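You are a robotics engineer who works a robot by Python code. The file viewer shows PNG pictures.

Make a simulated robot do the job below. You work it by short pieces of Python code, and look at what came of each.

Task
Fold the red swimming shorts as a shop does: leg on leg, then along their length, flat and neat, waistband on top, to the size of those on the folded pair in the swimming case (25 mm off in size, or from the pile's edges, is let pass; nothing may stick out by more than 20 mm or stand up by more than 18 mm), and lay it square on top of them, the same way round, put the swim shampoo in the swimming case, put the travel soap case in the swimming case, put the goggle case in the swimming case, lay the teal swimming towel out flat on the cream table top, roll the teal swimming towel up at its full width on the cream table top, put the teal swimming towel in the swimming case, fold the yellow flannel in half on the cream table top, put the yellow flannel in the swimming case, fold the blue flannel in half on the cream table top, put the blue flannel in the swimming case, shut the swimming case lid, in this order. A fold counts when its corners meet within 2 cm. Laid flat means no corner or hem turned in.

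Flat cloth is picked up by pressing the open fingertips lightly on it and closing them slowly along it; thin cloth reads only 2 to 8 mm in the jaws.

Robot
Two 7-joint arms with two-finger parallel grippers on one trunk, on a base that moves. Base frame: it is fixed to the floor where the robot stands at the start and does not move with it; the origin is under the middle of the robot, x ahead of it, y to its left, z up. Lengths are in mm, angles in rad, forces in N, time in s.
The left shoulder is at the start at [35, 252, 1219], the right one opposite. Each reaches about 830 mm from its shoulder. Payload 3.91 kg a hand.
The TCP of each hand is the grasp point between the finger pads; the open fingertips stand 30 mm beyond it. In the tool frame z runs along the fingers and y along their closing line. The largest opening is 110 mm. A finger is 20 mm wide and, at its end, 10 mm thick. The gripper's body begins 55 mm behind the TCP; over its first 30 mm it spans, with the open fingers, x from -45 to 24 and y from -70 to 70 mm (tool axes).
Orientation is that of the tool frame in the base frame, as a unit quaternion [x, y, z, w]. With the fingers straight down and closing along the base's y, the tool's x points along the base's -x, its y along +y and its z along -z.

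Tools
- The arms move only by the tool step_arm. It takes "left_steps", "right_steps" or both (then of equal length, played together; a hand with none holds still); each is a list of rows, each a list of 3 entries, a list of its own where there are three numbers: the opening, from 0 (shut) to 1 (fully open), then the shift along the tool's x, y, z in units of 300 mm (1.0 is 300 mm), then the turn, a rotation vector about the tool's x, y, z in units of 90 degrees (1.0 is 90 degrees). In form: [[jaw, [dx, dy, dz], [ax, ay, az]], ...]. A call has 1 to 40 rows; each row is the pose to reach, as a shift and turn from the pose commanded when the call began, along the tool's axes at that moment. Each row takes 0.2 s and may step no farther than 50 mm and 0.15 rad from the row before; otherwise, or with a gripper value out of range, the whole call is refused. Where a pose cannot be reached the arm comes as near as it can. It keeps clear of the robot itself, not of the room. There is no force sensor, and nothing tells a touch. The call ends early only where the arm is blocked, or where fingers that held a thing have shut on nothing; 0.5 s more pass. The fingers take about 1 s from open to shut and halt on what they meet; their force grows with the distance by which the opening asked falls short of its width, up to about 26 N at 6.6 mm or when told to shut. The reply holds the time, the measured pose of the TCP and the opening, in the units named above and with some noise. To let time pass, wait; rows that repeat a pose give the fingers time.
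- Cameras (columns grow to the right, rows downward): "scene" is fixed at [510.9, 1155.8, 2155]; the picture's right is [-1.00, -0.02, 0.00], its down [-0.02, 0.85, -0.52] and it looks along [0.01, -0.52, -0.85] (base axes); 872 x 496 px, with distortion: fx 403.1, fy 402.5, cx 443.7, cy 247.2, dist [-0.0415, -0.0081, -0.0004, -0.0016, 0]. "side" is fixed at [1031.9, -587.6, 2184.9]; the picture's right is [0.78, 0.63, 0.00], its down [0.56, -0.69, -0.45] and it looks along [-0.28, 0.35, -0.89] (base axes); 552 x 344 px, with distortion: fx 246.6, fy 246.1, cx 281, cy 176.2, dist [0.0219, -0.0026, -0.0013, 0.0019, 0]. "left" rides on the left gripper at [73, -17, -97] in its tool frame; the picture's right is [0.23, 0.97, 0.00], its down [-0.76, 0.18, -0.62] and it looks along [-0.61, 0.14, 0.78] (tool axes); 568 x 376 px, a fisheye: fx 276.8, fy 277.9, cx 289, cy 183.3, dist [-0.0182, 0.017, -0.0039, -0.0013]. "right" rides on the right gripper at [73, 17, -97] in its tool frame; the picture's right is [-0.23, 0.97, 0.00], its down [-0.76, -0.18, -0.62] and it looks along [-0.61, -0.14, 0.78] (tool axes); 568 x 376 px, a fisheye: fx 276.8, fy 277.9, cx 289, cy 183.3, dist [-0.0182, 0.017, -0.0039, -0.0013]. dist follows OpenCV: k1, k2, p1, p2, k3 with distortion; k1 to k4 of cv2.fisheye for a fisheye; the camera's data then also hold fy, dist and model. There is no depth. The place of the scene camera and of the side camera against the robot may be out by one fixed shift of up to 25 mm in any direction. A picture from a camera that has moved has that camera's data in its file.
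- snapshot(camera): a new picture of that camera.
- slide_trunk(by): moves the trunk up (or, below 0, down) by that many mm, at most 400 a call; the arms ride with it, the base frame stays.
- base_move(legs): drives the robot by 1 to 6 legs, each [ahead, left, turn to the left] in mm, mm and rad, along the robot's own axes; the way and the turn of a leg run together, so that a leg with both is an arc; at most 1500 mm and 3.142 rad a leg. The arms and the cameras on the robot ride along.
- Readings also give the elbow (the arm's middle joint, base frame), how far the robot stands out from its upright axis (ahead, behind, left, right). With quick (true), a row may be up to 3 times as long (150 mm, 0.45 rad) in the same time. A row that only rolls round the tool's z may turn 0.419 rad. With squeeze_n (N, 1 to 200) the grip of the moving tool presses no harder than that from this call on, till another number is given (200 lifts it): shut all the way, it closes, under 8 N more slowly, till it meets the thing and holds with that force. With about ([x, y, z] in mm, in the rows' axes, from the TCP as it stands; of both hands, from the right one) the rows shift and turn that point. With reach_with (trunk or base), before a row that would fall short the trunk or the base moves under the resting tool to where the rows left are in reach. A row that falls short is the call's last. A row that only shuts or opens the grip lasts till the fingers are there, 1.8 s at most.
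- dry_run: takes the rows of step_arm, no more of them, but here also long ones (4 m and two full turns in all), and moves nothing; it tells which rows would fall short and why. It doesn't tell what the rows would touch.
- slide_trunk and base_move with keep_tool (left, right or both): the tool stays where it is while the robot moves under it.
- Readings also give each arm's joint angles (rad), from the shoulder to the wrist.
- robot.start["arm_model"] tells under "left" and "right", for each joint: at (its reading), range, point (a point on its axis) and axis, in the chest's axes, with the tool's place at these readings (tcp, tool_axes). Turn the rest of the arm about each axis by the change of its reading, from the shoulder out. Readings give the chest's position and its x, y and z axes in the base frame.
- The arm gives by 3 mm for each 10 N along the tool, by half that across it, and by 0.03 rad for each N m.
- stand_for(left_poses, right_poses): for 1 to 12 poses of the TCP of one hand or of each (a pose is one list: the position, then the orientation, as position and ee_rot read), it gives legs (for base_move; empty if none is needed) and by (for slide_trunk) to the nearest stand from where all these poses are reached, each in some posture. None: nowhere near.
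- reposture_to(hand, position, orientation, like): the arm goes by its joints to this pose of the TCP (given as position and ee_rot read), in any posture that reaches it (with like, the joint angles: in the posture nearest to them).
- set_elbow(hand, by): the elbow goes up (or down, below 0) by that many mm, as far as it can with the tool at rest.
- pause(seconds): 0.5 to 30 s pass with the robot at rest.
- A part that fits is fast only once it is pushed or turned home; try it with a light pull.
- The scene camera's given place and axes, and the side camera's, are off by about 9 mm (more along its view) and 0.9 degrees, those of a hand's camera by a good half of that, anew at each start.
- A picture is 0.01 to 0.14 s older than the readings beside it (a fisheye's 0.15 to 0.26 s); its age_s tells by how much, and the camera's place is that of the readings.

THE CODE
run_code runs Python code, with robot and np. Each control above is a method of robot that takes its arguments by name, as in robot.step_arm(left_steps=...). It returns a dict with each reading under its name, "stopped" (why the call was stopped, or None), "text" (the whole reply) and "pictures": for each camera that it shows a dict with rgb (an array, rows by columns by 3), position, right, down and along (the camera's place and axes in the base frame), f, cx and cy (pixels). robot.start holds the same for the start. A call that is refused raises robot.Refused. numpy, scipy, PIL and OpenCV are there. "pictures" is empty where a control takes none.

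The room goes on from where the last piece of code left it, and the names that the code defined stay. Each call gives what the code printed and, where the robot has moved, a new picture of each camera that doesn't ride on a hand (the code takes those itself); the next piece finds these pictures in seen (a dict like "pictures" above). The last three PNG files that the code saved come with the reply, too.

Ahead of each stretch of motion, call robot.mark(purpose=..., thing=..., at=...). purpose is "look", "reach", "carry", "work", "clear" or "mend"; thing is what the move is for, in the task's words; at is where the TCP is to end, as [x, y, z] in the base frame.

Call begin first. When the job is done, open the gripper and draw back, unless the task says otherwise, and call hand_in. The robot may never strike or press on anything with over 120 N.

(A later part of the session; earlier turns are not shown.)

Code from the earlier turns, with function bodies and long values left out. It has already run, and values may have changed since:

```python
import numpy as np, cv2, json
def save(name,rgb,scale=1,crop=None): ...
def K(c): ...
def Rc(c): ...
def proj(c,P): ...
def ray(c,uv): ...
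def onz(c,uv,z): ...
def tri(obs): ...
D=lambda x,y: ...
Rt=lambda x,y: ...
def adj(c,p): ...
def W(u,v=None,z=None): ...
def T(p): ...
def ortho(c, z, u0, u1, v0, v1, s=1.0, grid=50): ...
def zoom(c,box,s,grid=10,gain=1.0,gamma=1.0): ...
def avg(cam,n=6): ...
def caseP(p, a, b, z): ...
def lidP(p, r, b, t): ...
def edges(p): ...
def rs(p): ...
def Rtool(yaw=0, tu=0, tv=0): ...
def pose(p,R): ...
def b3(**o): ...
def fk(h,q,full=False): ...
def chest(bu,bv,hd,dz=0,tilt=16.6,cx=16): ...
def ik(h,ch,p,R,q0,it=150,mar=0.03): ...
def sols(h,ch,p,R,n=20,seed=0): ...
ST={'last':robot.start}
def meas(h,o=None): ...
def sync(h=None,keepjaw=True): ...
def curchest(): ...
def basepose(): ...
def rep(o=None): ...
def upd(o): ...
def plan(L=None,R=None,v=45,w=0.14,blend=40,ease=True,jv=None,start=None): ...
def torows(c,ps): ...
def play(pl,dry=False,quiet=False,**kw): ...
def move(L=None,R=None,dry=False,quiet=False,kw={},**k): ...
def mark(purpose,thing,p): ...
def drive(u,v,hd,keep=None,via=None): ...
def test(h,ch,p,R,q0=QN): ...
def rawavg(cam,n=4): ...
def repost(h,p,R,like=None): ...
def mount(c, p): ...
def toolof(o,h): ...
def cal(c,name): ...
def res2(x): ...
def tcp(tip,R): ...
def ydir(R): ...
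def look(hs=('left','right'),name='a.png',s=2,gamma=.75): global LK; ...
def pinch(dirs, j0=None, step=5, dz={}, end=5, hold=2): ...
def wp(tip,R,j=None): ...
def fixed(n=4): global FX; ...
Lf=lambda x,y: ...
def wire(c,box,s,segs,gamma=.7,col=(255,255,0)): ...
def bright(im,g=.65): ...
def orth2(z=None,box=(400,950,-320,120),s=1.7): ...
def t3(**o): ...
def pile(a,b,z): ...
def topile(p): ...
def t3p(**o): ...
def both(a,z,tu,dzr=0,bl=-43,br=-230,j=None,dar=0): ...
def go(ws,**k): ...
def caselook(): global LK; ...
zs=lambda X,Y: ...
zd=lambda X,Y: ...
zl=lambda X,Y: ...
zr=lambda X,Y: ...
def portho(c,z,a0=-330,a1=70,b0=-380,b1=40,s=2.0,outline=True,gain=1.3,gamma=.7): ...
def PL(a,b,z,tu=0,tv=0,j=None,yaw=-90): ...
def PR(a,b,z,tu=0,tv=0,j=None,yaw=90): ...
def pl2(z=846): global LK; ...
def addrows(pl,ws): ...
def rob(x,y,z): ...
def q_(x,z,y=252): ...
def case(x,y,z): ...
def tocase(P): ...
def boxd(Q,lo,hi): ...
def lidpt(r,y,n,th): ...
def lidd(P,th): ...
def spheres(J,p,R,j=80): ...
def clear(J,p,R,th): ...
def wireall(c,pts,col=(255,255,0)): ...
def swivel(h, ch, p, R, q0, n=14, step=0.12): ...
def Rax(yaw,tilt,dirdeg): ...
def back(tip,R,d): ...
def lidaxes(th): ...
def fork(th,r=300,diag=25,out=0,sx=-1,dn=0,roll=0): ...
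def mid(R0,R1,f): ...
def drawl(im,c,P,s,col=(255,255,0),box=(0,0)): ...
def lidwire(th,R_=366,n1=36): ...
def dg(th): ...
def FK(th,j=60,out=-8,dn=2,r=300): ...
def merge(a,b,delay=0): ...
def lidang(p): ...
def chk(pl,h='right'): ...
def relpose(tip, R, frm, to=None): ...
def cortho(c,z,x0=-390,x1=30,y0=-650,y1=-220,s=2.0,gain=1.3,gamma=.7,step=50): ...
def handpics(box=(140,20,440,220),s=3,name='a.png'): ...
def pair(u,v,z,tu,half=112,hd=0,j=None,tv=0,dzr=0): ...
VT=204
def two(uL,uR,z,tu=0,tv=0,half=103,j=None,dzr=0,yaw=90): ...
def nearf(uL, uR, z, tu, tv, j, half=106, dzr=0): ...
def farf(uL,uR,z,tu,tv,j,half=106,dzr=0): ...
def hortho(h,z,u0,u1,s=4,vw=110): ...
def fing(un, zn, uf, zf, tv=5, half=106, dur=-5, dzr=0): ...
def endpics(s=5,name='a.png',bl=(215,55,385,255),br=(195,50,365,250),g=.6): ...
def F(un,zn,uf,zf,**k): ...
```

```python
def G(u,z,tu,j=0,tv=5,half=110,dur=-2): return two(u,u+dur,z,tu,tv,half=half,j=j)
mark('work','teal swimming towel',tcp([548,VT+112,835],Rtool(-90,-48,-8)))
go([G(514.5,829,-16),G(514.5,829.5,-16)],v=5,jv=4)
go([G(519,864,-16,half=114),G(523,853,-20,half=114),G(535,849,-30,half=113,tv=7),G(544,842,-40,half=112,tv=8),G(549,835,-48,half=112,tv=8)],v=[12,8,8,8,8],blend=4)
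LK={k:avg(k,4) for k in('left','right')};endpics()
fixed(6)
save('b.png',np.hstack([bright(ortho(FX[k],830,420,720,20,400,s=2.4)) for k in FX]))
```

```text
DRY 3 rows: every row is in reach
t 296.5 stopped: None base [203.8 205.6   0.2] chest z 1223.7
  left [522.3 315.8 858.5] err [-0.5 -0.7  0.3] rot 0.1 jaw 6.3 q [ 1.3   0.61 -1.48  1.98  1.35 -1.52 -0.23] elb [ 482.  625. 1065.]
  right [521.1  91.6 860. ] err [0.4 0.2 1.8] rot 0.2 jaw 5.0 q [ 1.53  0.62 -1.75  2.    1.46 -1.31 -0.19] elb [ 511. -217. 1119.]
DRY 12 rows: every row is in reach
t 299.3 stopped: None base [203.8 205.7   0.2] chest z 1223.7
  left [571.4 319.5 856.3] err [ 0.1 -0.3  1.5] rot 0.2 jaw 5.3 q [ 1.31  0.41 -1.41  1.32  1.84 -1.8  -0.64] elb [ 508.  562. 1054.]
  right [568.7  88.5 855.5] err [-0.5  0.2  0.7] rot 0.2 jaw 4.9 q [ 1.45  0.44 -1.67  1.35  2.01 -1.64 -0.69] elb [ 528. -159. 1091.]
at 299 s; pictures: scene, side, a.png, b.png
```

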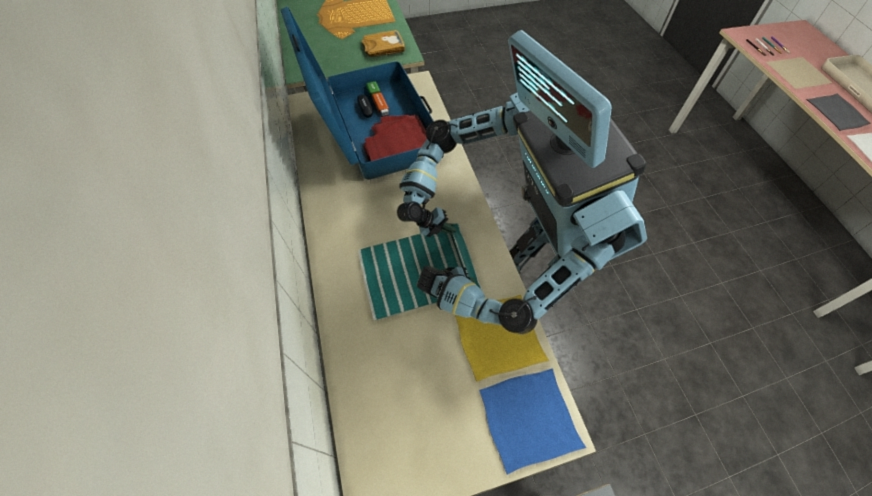

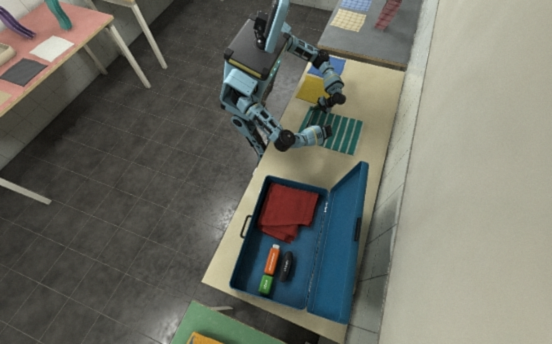

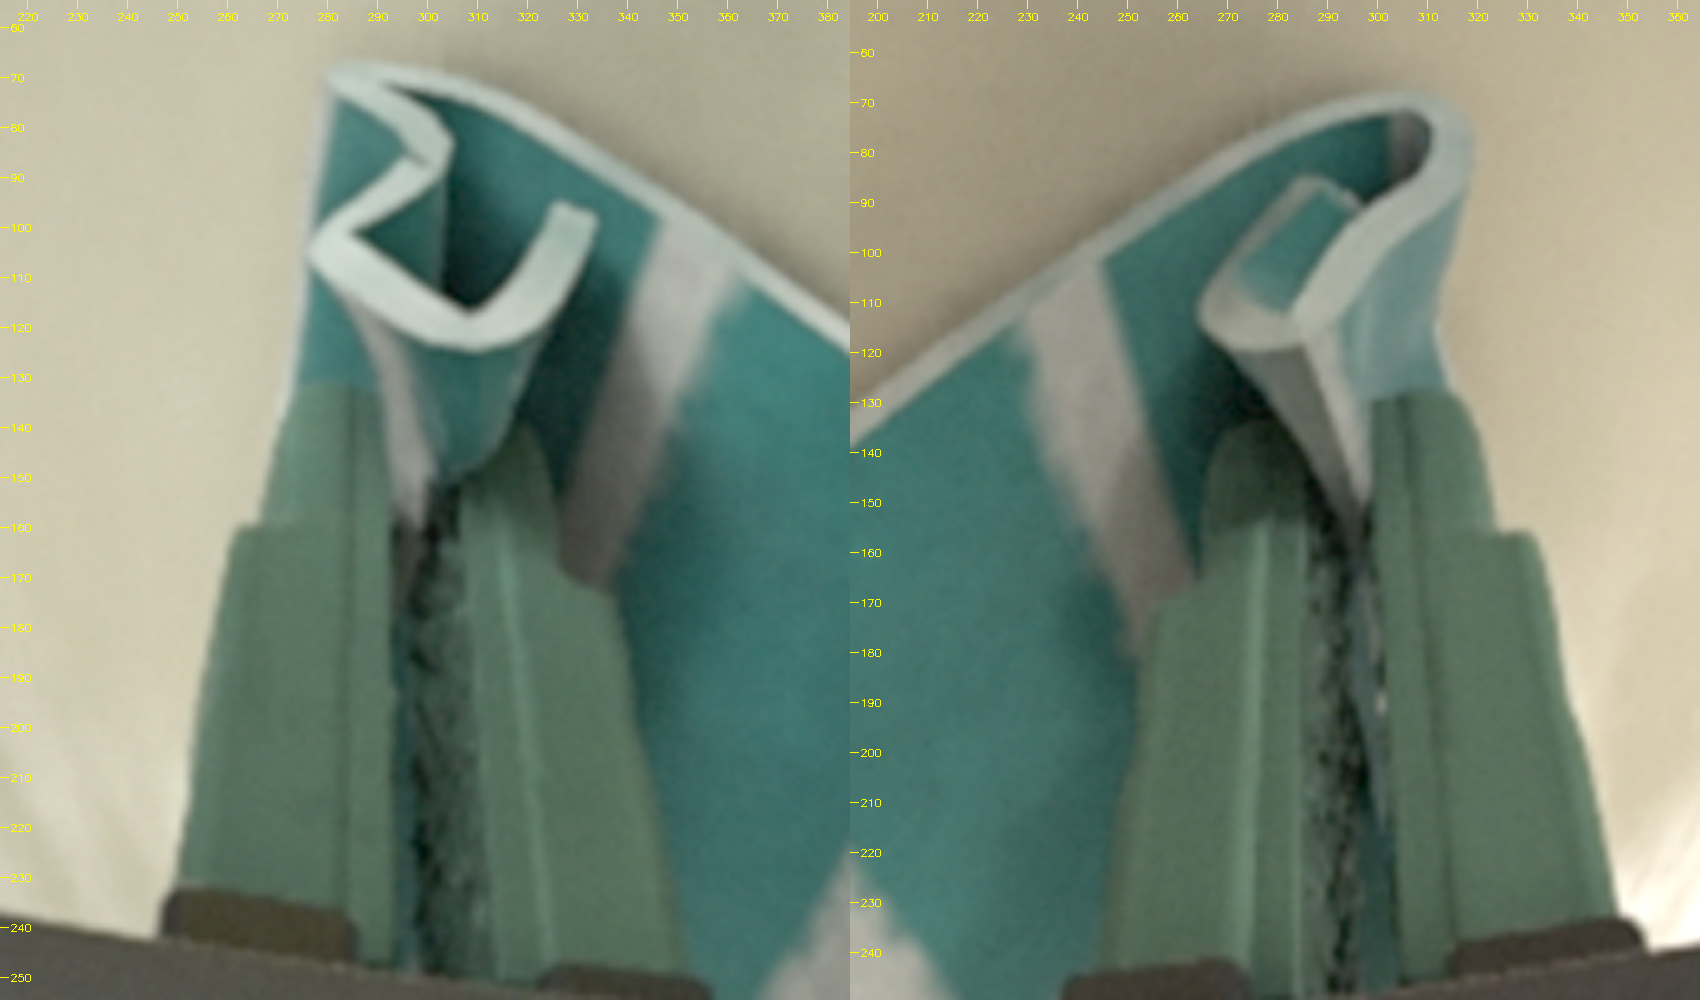

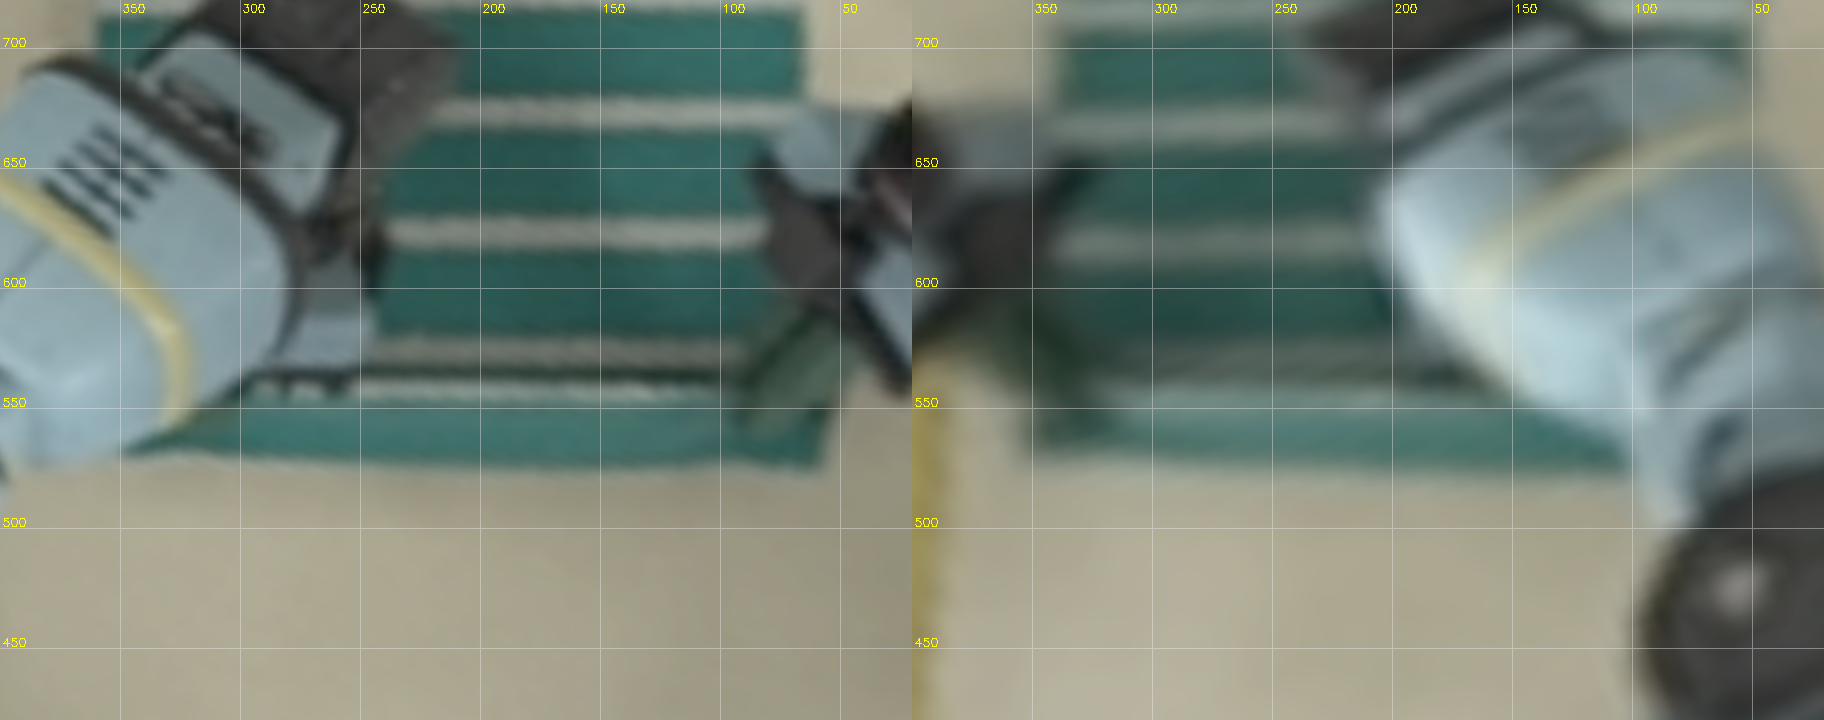

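```python
def FF(uf,zf,j,tu,tv=5,half=110,dur=-2): return farf(uf,uf+dur,zf,tu,tv,j,half=half)
mark('work','teal swimming towel',tcp([540,VT+110,850],Rtool(-90,8,-5)))
go([FF(553,832.5,17,-48,8,112),FF(575,836,22,-42,8,111),FF(582,850,58,-14),FF(574,856,66,8)],v=[8,10,14,14],jv=12,blend=8)
LK={k:avg(k,4) for k in('left','right')};endpics()
fixed(6)
save('b.png',np.hstack([hortho(h,828,480,620,s=5) for h in('left','right')]))
save('c.png',np.hstack([bright(ortho(FX[k],830,420,720,20,400,s=2.4)) for k in FX]))
```

```text
DRY 11 rows: every row is in reach
t 301.9 stopped: None base [203.8 205.7   0.2] chest z 1223.9
  left [537.3 316.7 881.5] err [0.1 0.1 0.5] rot 0.2 jaw 64.4 q [ 1.34  0.67 -1.55  2.23  0.93 -1.49 -0.01] elb [ 479.  640. 1079.]
  right [535.7  91.5 881.5] err [0.6 0.1 0.5] rot 0.1 jaw 64.7 q [ 1.6   0.66 -1.83  2.25  0.98 -1.31  0.13] elb [ 511. -226. 1138.]
at 302 s; pictures: scene, side, a.png, b.png, c.png
```

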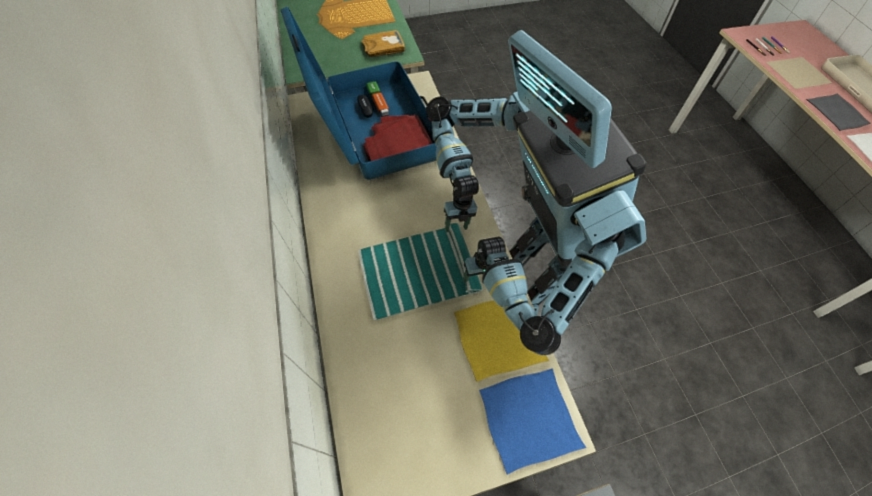

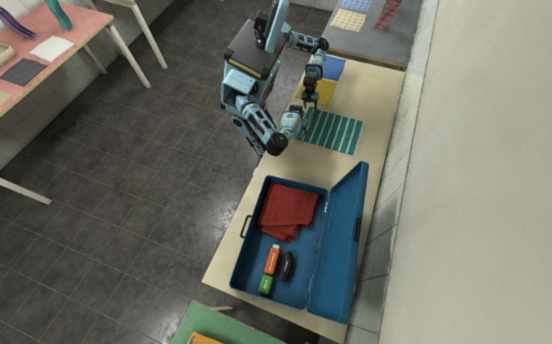

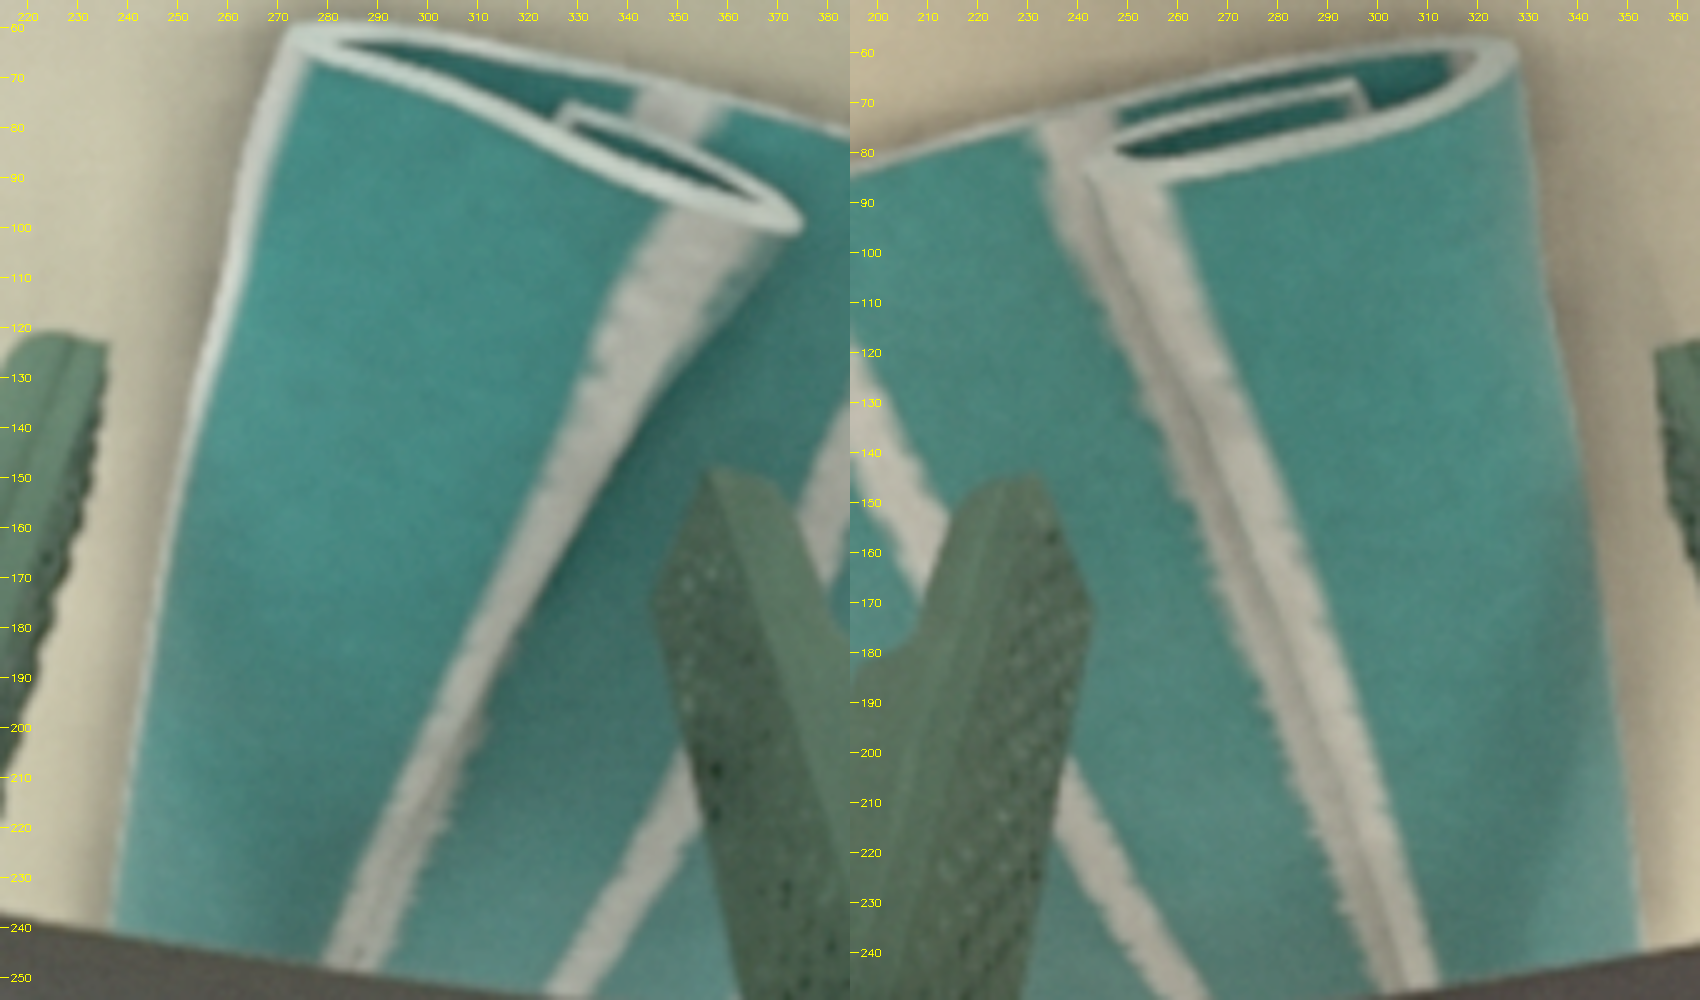

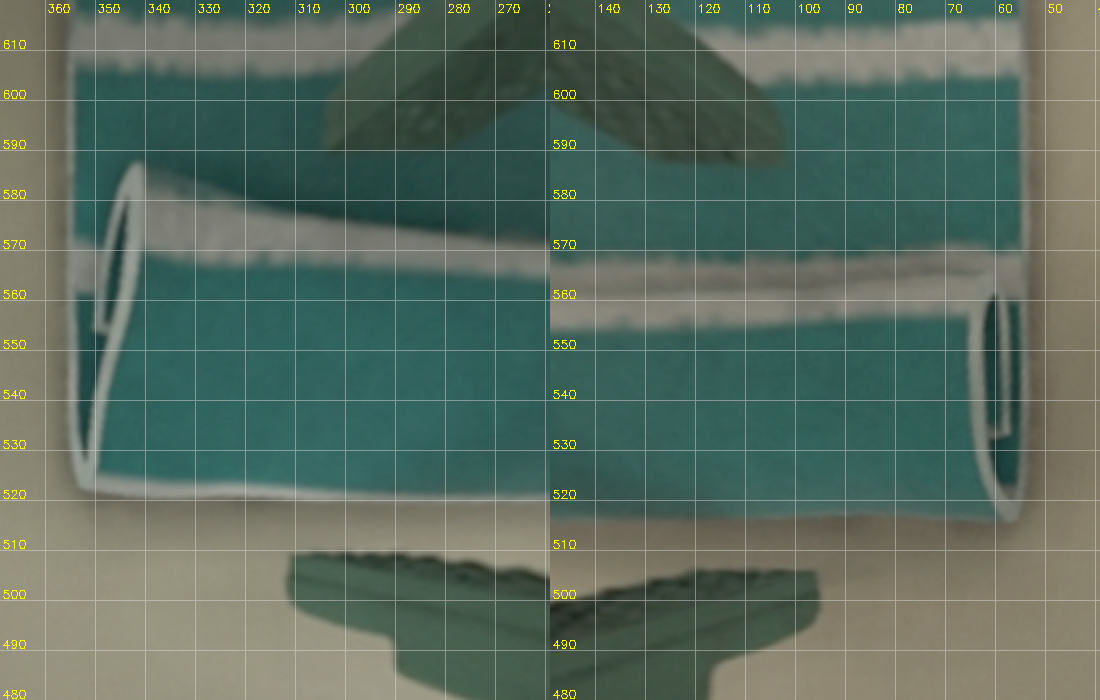

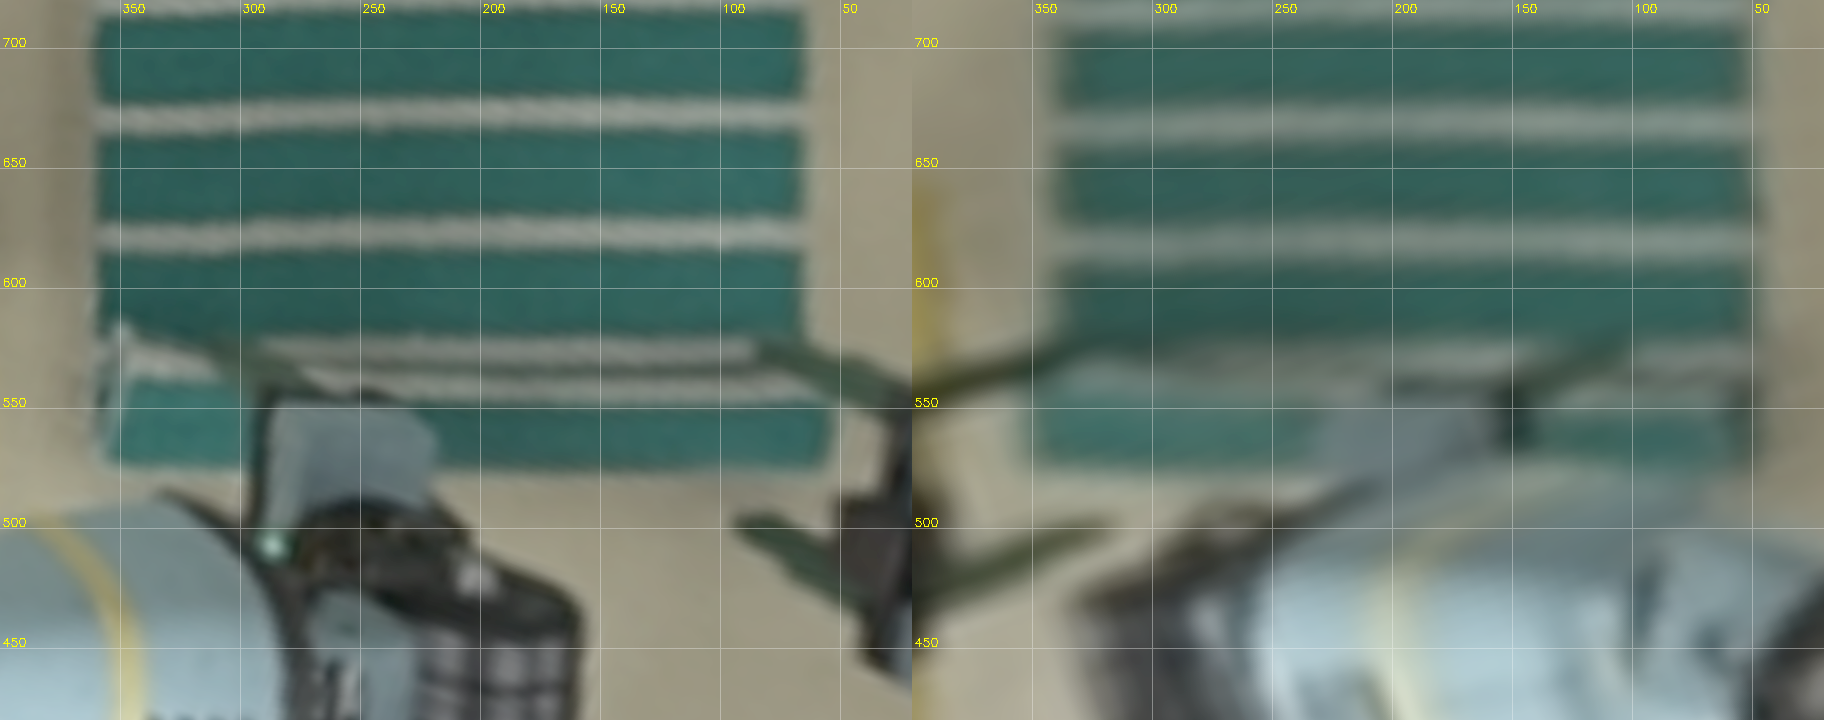

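```python
def hand(h,un,zn,uf,zf,tv=5,half=110,j=None):
    jj=float(np.hypot(uf-un,zf-zn));tu=float(np.degrees(np.arctan2(zf-zn,uf-un)));s=1 if h=='left' else -1
    return wp([(un+uf)/2,VT+s*half,(zn+zf)/2],Rtool(-90*s,tu,-s*tv),jj if j is None else j)
def gather(nose,pin,zp,drag,zrise,jend=9,half=110):
    ws=[]
    for f,zn in((0,819.5),(.25,821.5),(.55,821.5+(zrise-821.5)*.55),(.8,zrise),(1,zrise+1)):
        w=[]
        for i,h in enumerate(('left','right')):
            j0=pin[i]-(nose[i]-6);uf=pin[i]-drag*f;un=uf-(j0+(jend-j0)*f)
            w.append(hand(h,un,zn,uf,zp,half=half))
        ws.append(tuple(w))
    return ws
ws=gather((521,517),(558,548),832.5,29,834)
mark('work','teal swimming towel',ws[-1][0][0])
pre=(hand('left',512,836,559,848),hand('right',508,836,549,848))
go([pre]+ws,v=[12,9,6,6,6,6],jv=7,blend=3)
LK={k:avg(k,4) for k in('left','right')};endpics()
fixed(6)
save('b.png',np.hstack([bright(ortho(FX[k],830,420,720,20,400,s=2.4)) for k in FX]))
```

```text
DRY 13 rows: every row is in reach
t 305.1 stopped: None base [203.8 205.7   0.2] chest z 1224.0
  left [532.4 316.6 863. ] err [-0.1  0.   0.5] rot 0.3 jaw 8.7 q [ 1.34  0.61 -1.5   1.97  1.37 -1.49 -0.25] elb [ 487.  626. 1075.]
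  right [522.7  91.6 863. ] err [0.2 0.2 0.5] rot 0.1 jaw 8.4 q [ 1.57  0.62 -1.79  2.01  1.48 -1.28 -0.18] elb [ 514. -216. 1130.]
at 305 s; pictures: scene, side, a.png, b.png
```

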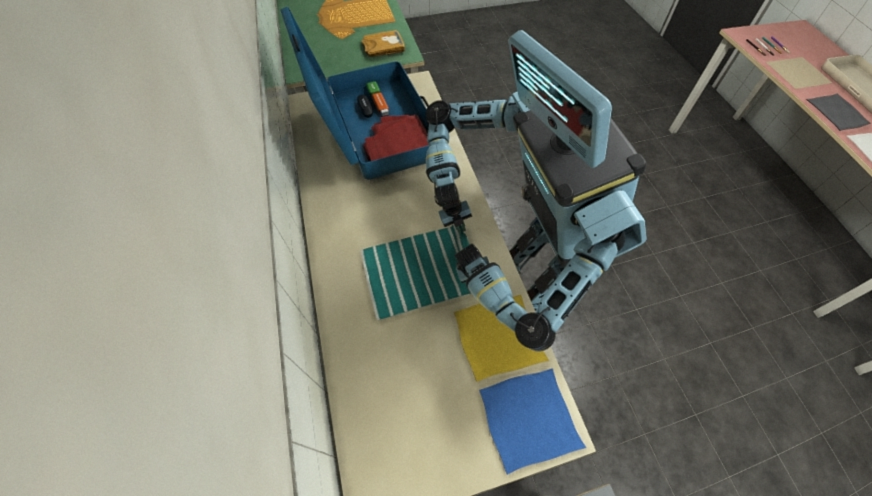

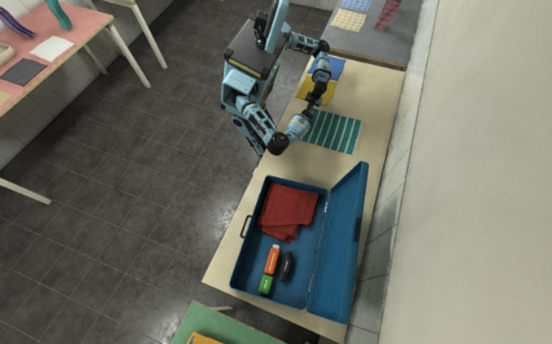

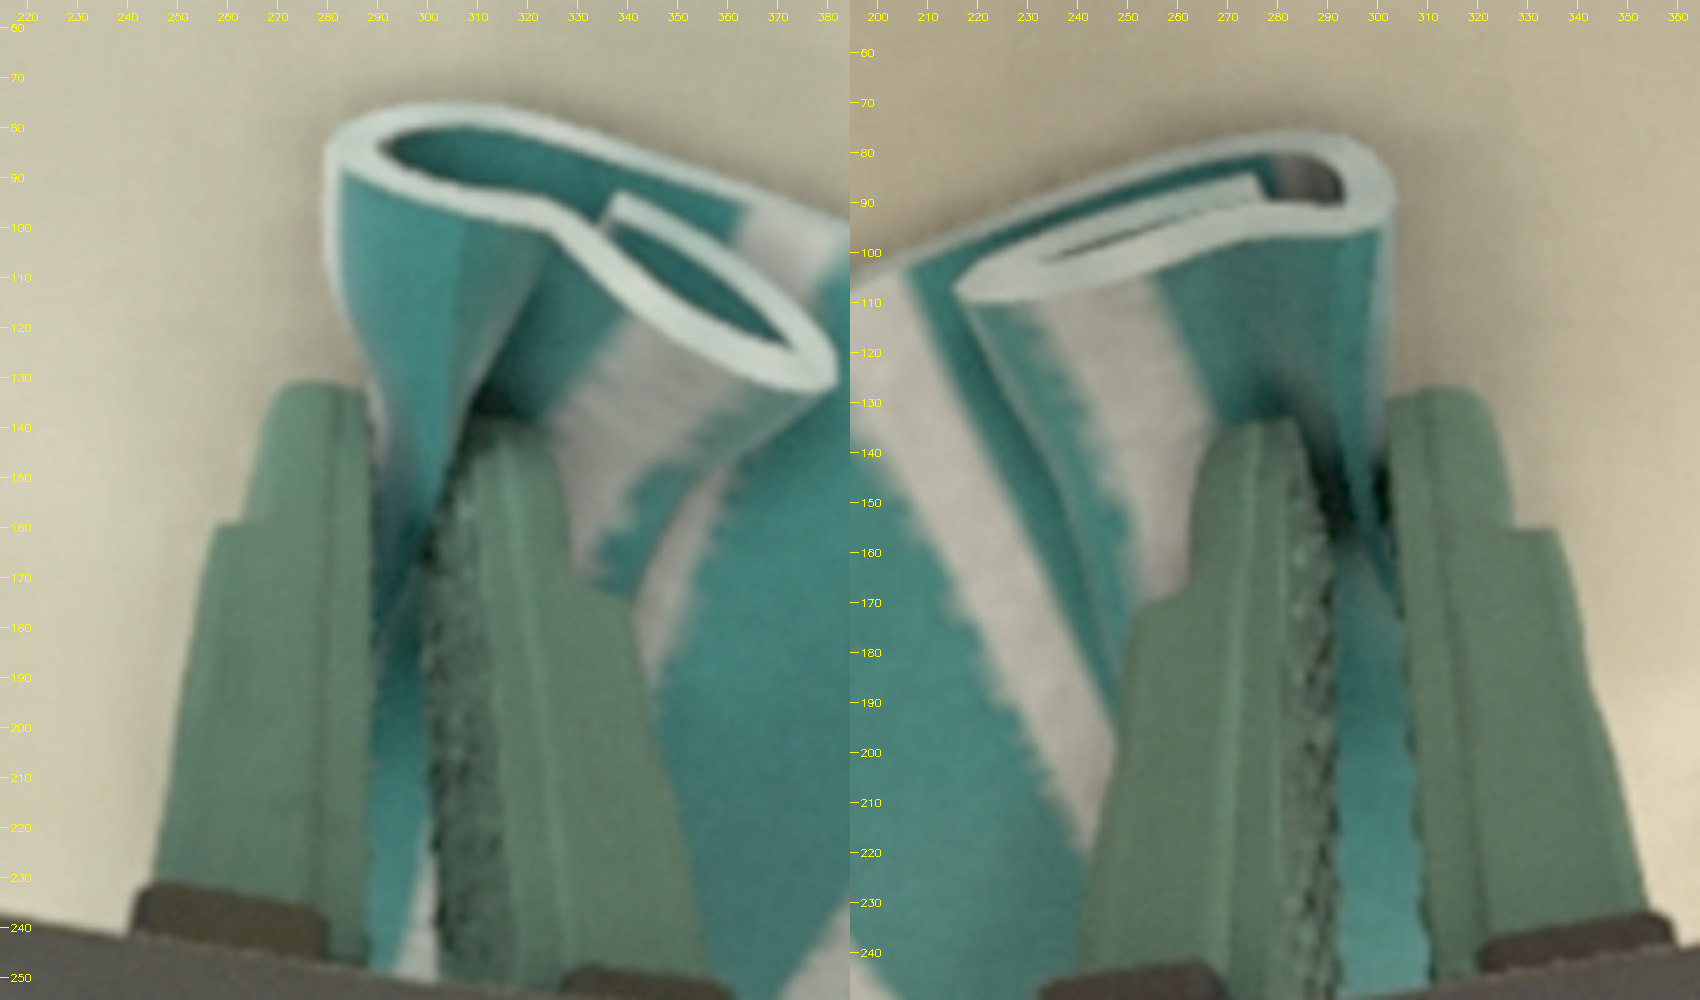

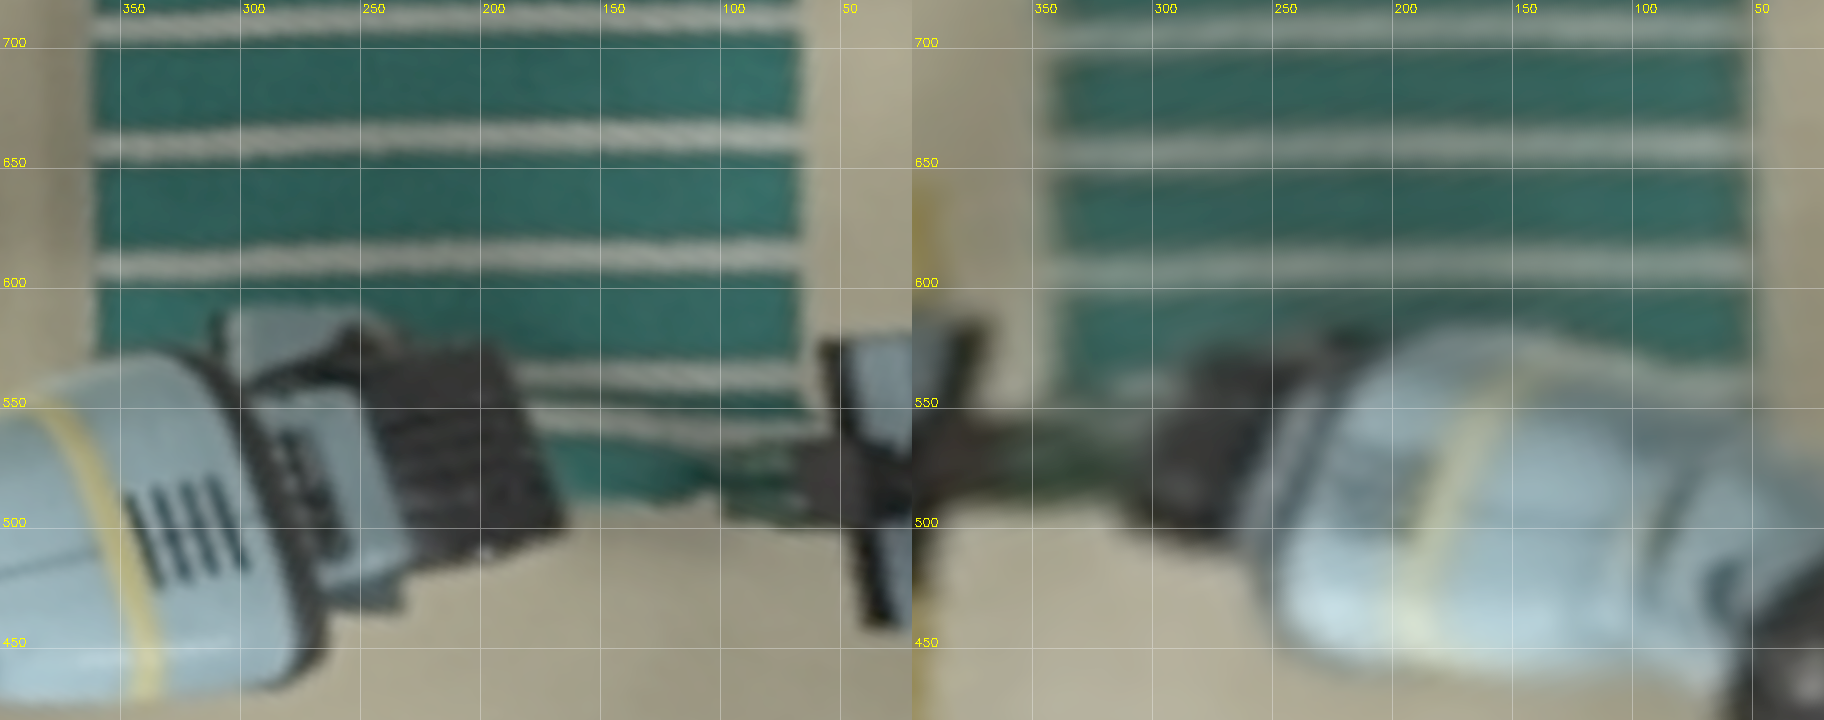

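```python
def G2(uL,uR,z,tu,j=0,tv=5,half=110): return two(uL,uR,z,tu,tv,half=half,j=j)
mark('work','teal swimming towel',tcp([575,VT+112,839],Rtool(-90,-46,-8)))
go([G2(524.5,514.5,831,-14),G2(524.5,514.5,831.3,-14)],v=5,jv=4)
if min(ST['last']['left_opening'],ST['last']['right_opening'])>2.5:
    go([G2(546,543,870,-14,half=114),G2(549,547,857,-20,half=114),G2(561,559,852,-30,half=113,tv=7),G2(570,568,846,-40,half=112,tv=8),G2(575,573,839,-46,half=112,tv=8)],v=[13,8,8,8,8],blend=4)
LK={k:avg(k,4) for k in('left','right')};endpics()
fixed(6)
save('b.png',np.hstack([bright(ortho(FX[k],830,420,720,20,400,s=2.4)) for k in FX]))
```

```text
DRY 4 rows: every row is in reach
t 306.4 stopped: None base [203.8 205.7   0.2] chest z 1224.1
  left [531.8 316.7 861.1] err [0.1 0.1 0.8] rot 0.2 jaw 4.8 q [ 1.33  0.62 -1.5   1.98  1.34 -1.49 -0.24] elb [ 486.  626. 1075.]
  right [521.8  91.6 861.1] err [0.  0.2 0.8] rot 0.3 jaw 3.8 q [ 1.57  0.63 -1.8   2.02  1.44 -1.27 -0.16] elb [ 514. -218. 1129.]
DRY 13 rows: every row is in reach
t 309.5 stopped: None base [203.8 205.7   0.2] chest z 1223.7
  left [596.2 319.2 860.3] err [-0.3 -0.6  0.7] rot 0.3 jaw 4.7 q [ 1.35  0.38 -1.43  1.24  1.84 -1.79 -0.69] elb [ 518.  553. 1065.]
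  right [593.7  88.2 860.2] err [-0.8 -0.   0.6] rot 0.3 jaw 3.7 q [ 1.49  0.41 -1.68  1.27  2.02 -1.64 -0.73] elb [ 536. -150. 1100.]
at 309 s; pictures: scene, side, a.png, b.png
```

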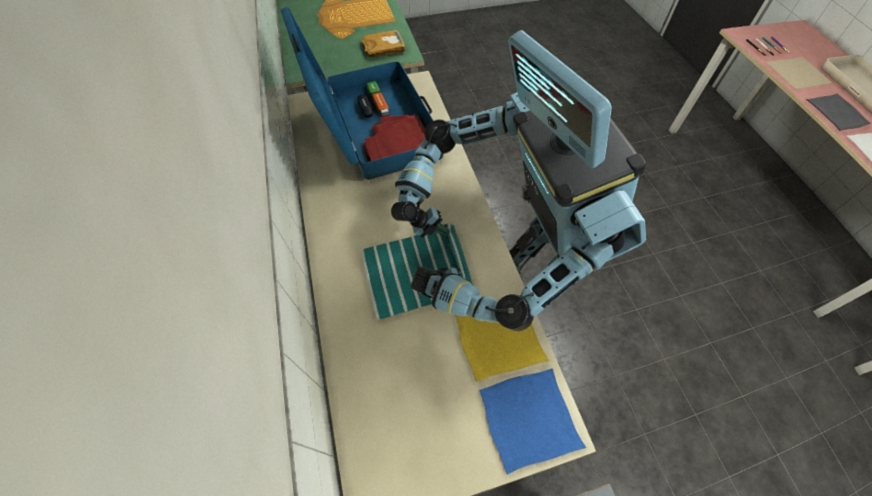

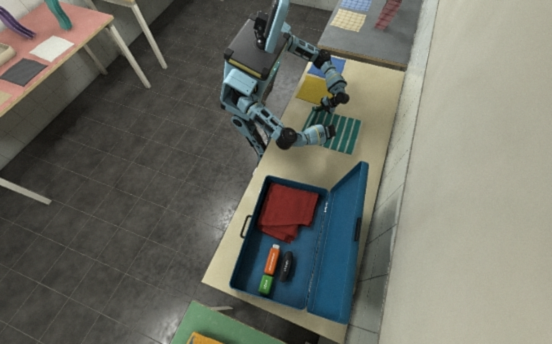

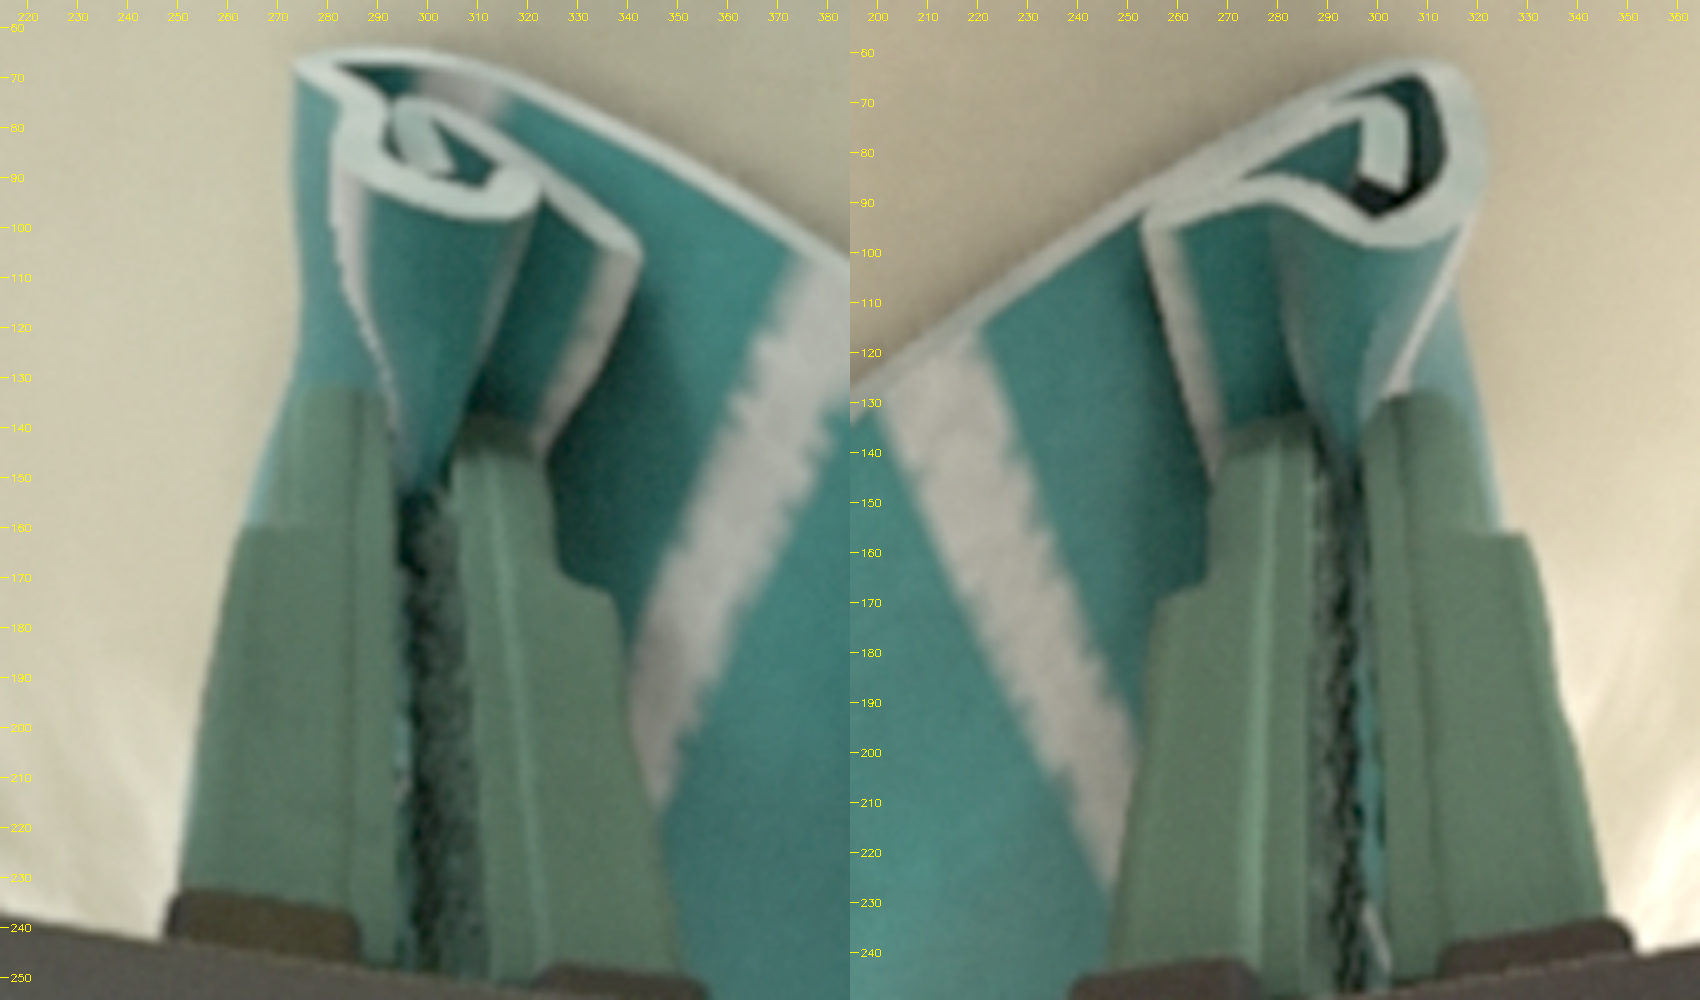

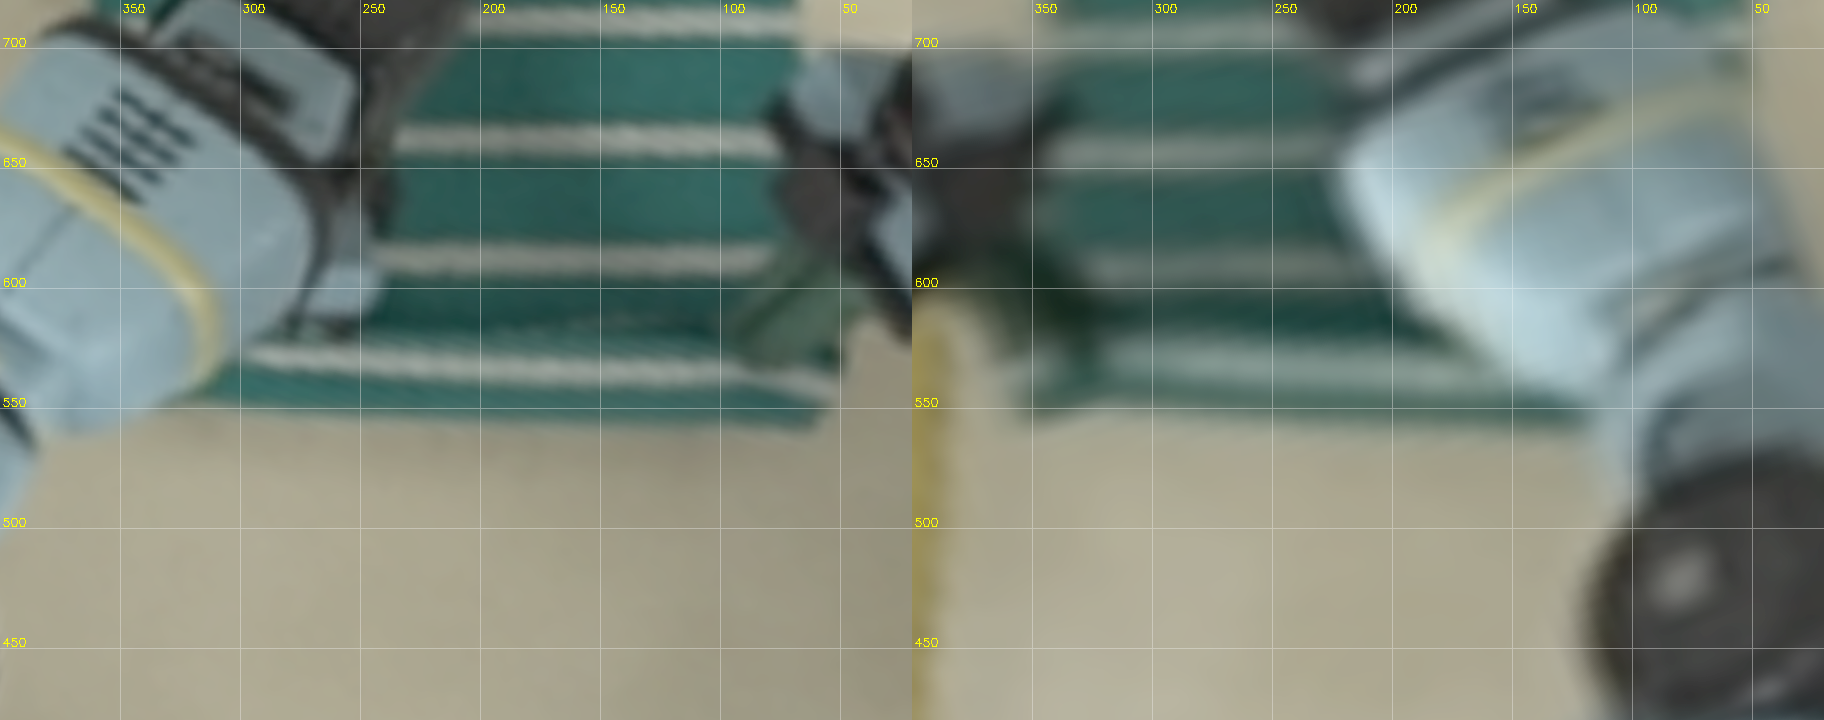

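```python
mark('work','teal swimming towel',tcp([570,VT+110,855],Rtool(-90,12,-5)))
go([FF(579,837,17,-46,8,112),FF(598,842,26,-40,8,111),FF(612,856,66,-10),FF(610,864,80,10)],v=[8,10,14,14],jv=13,blend=8)
LK={k:avg(k,4) for k in('left','right')};endpics(bl=(215,35,405,235),br=(175,30,365,230),s=4)
fixed(6)
save('b.png',np.hstack([hortho(h,830,500,660,s=5) for h in('left','right')]))
save('c.png',np.hstack([bright(ortho(FX[k],830,420,720,20,400,s=2.4)) for k in FX]))
```

```text
DRY 11 rows: every row is in reach
t 312.3 stopped: None base [203.8 205.7   0.2] chest z 1223.8
  left [565.6 316.5 886.6] err [ 0.2 -0.1  0.1] rot 0.2 jaw 81.1 q [ 1.4   0.66 -1.57  2.17  0.94 -1.46 -0.04] elb [ 489.  637. 1093.]
  right [562.9  91.2 887. ] err [-0.5 -0.2  0.5] rot 0.2 jaw 80.6 q [ 1.67  0.64 -1.86  2.19  1.01 -1.26  0.1 ] elb [ 517. -223. 1155.]
at 312 s; pictures: scene, side, a.png, b.png, c.png
```

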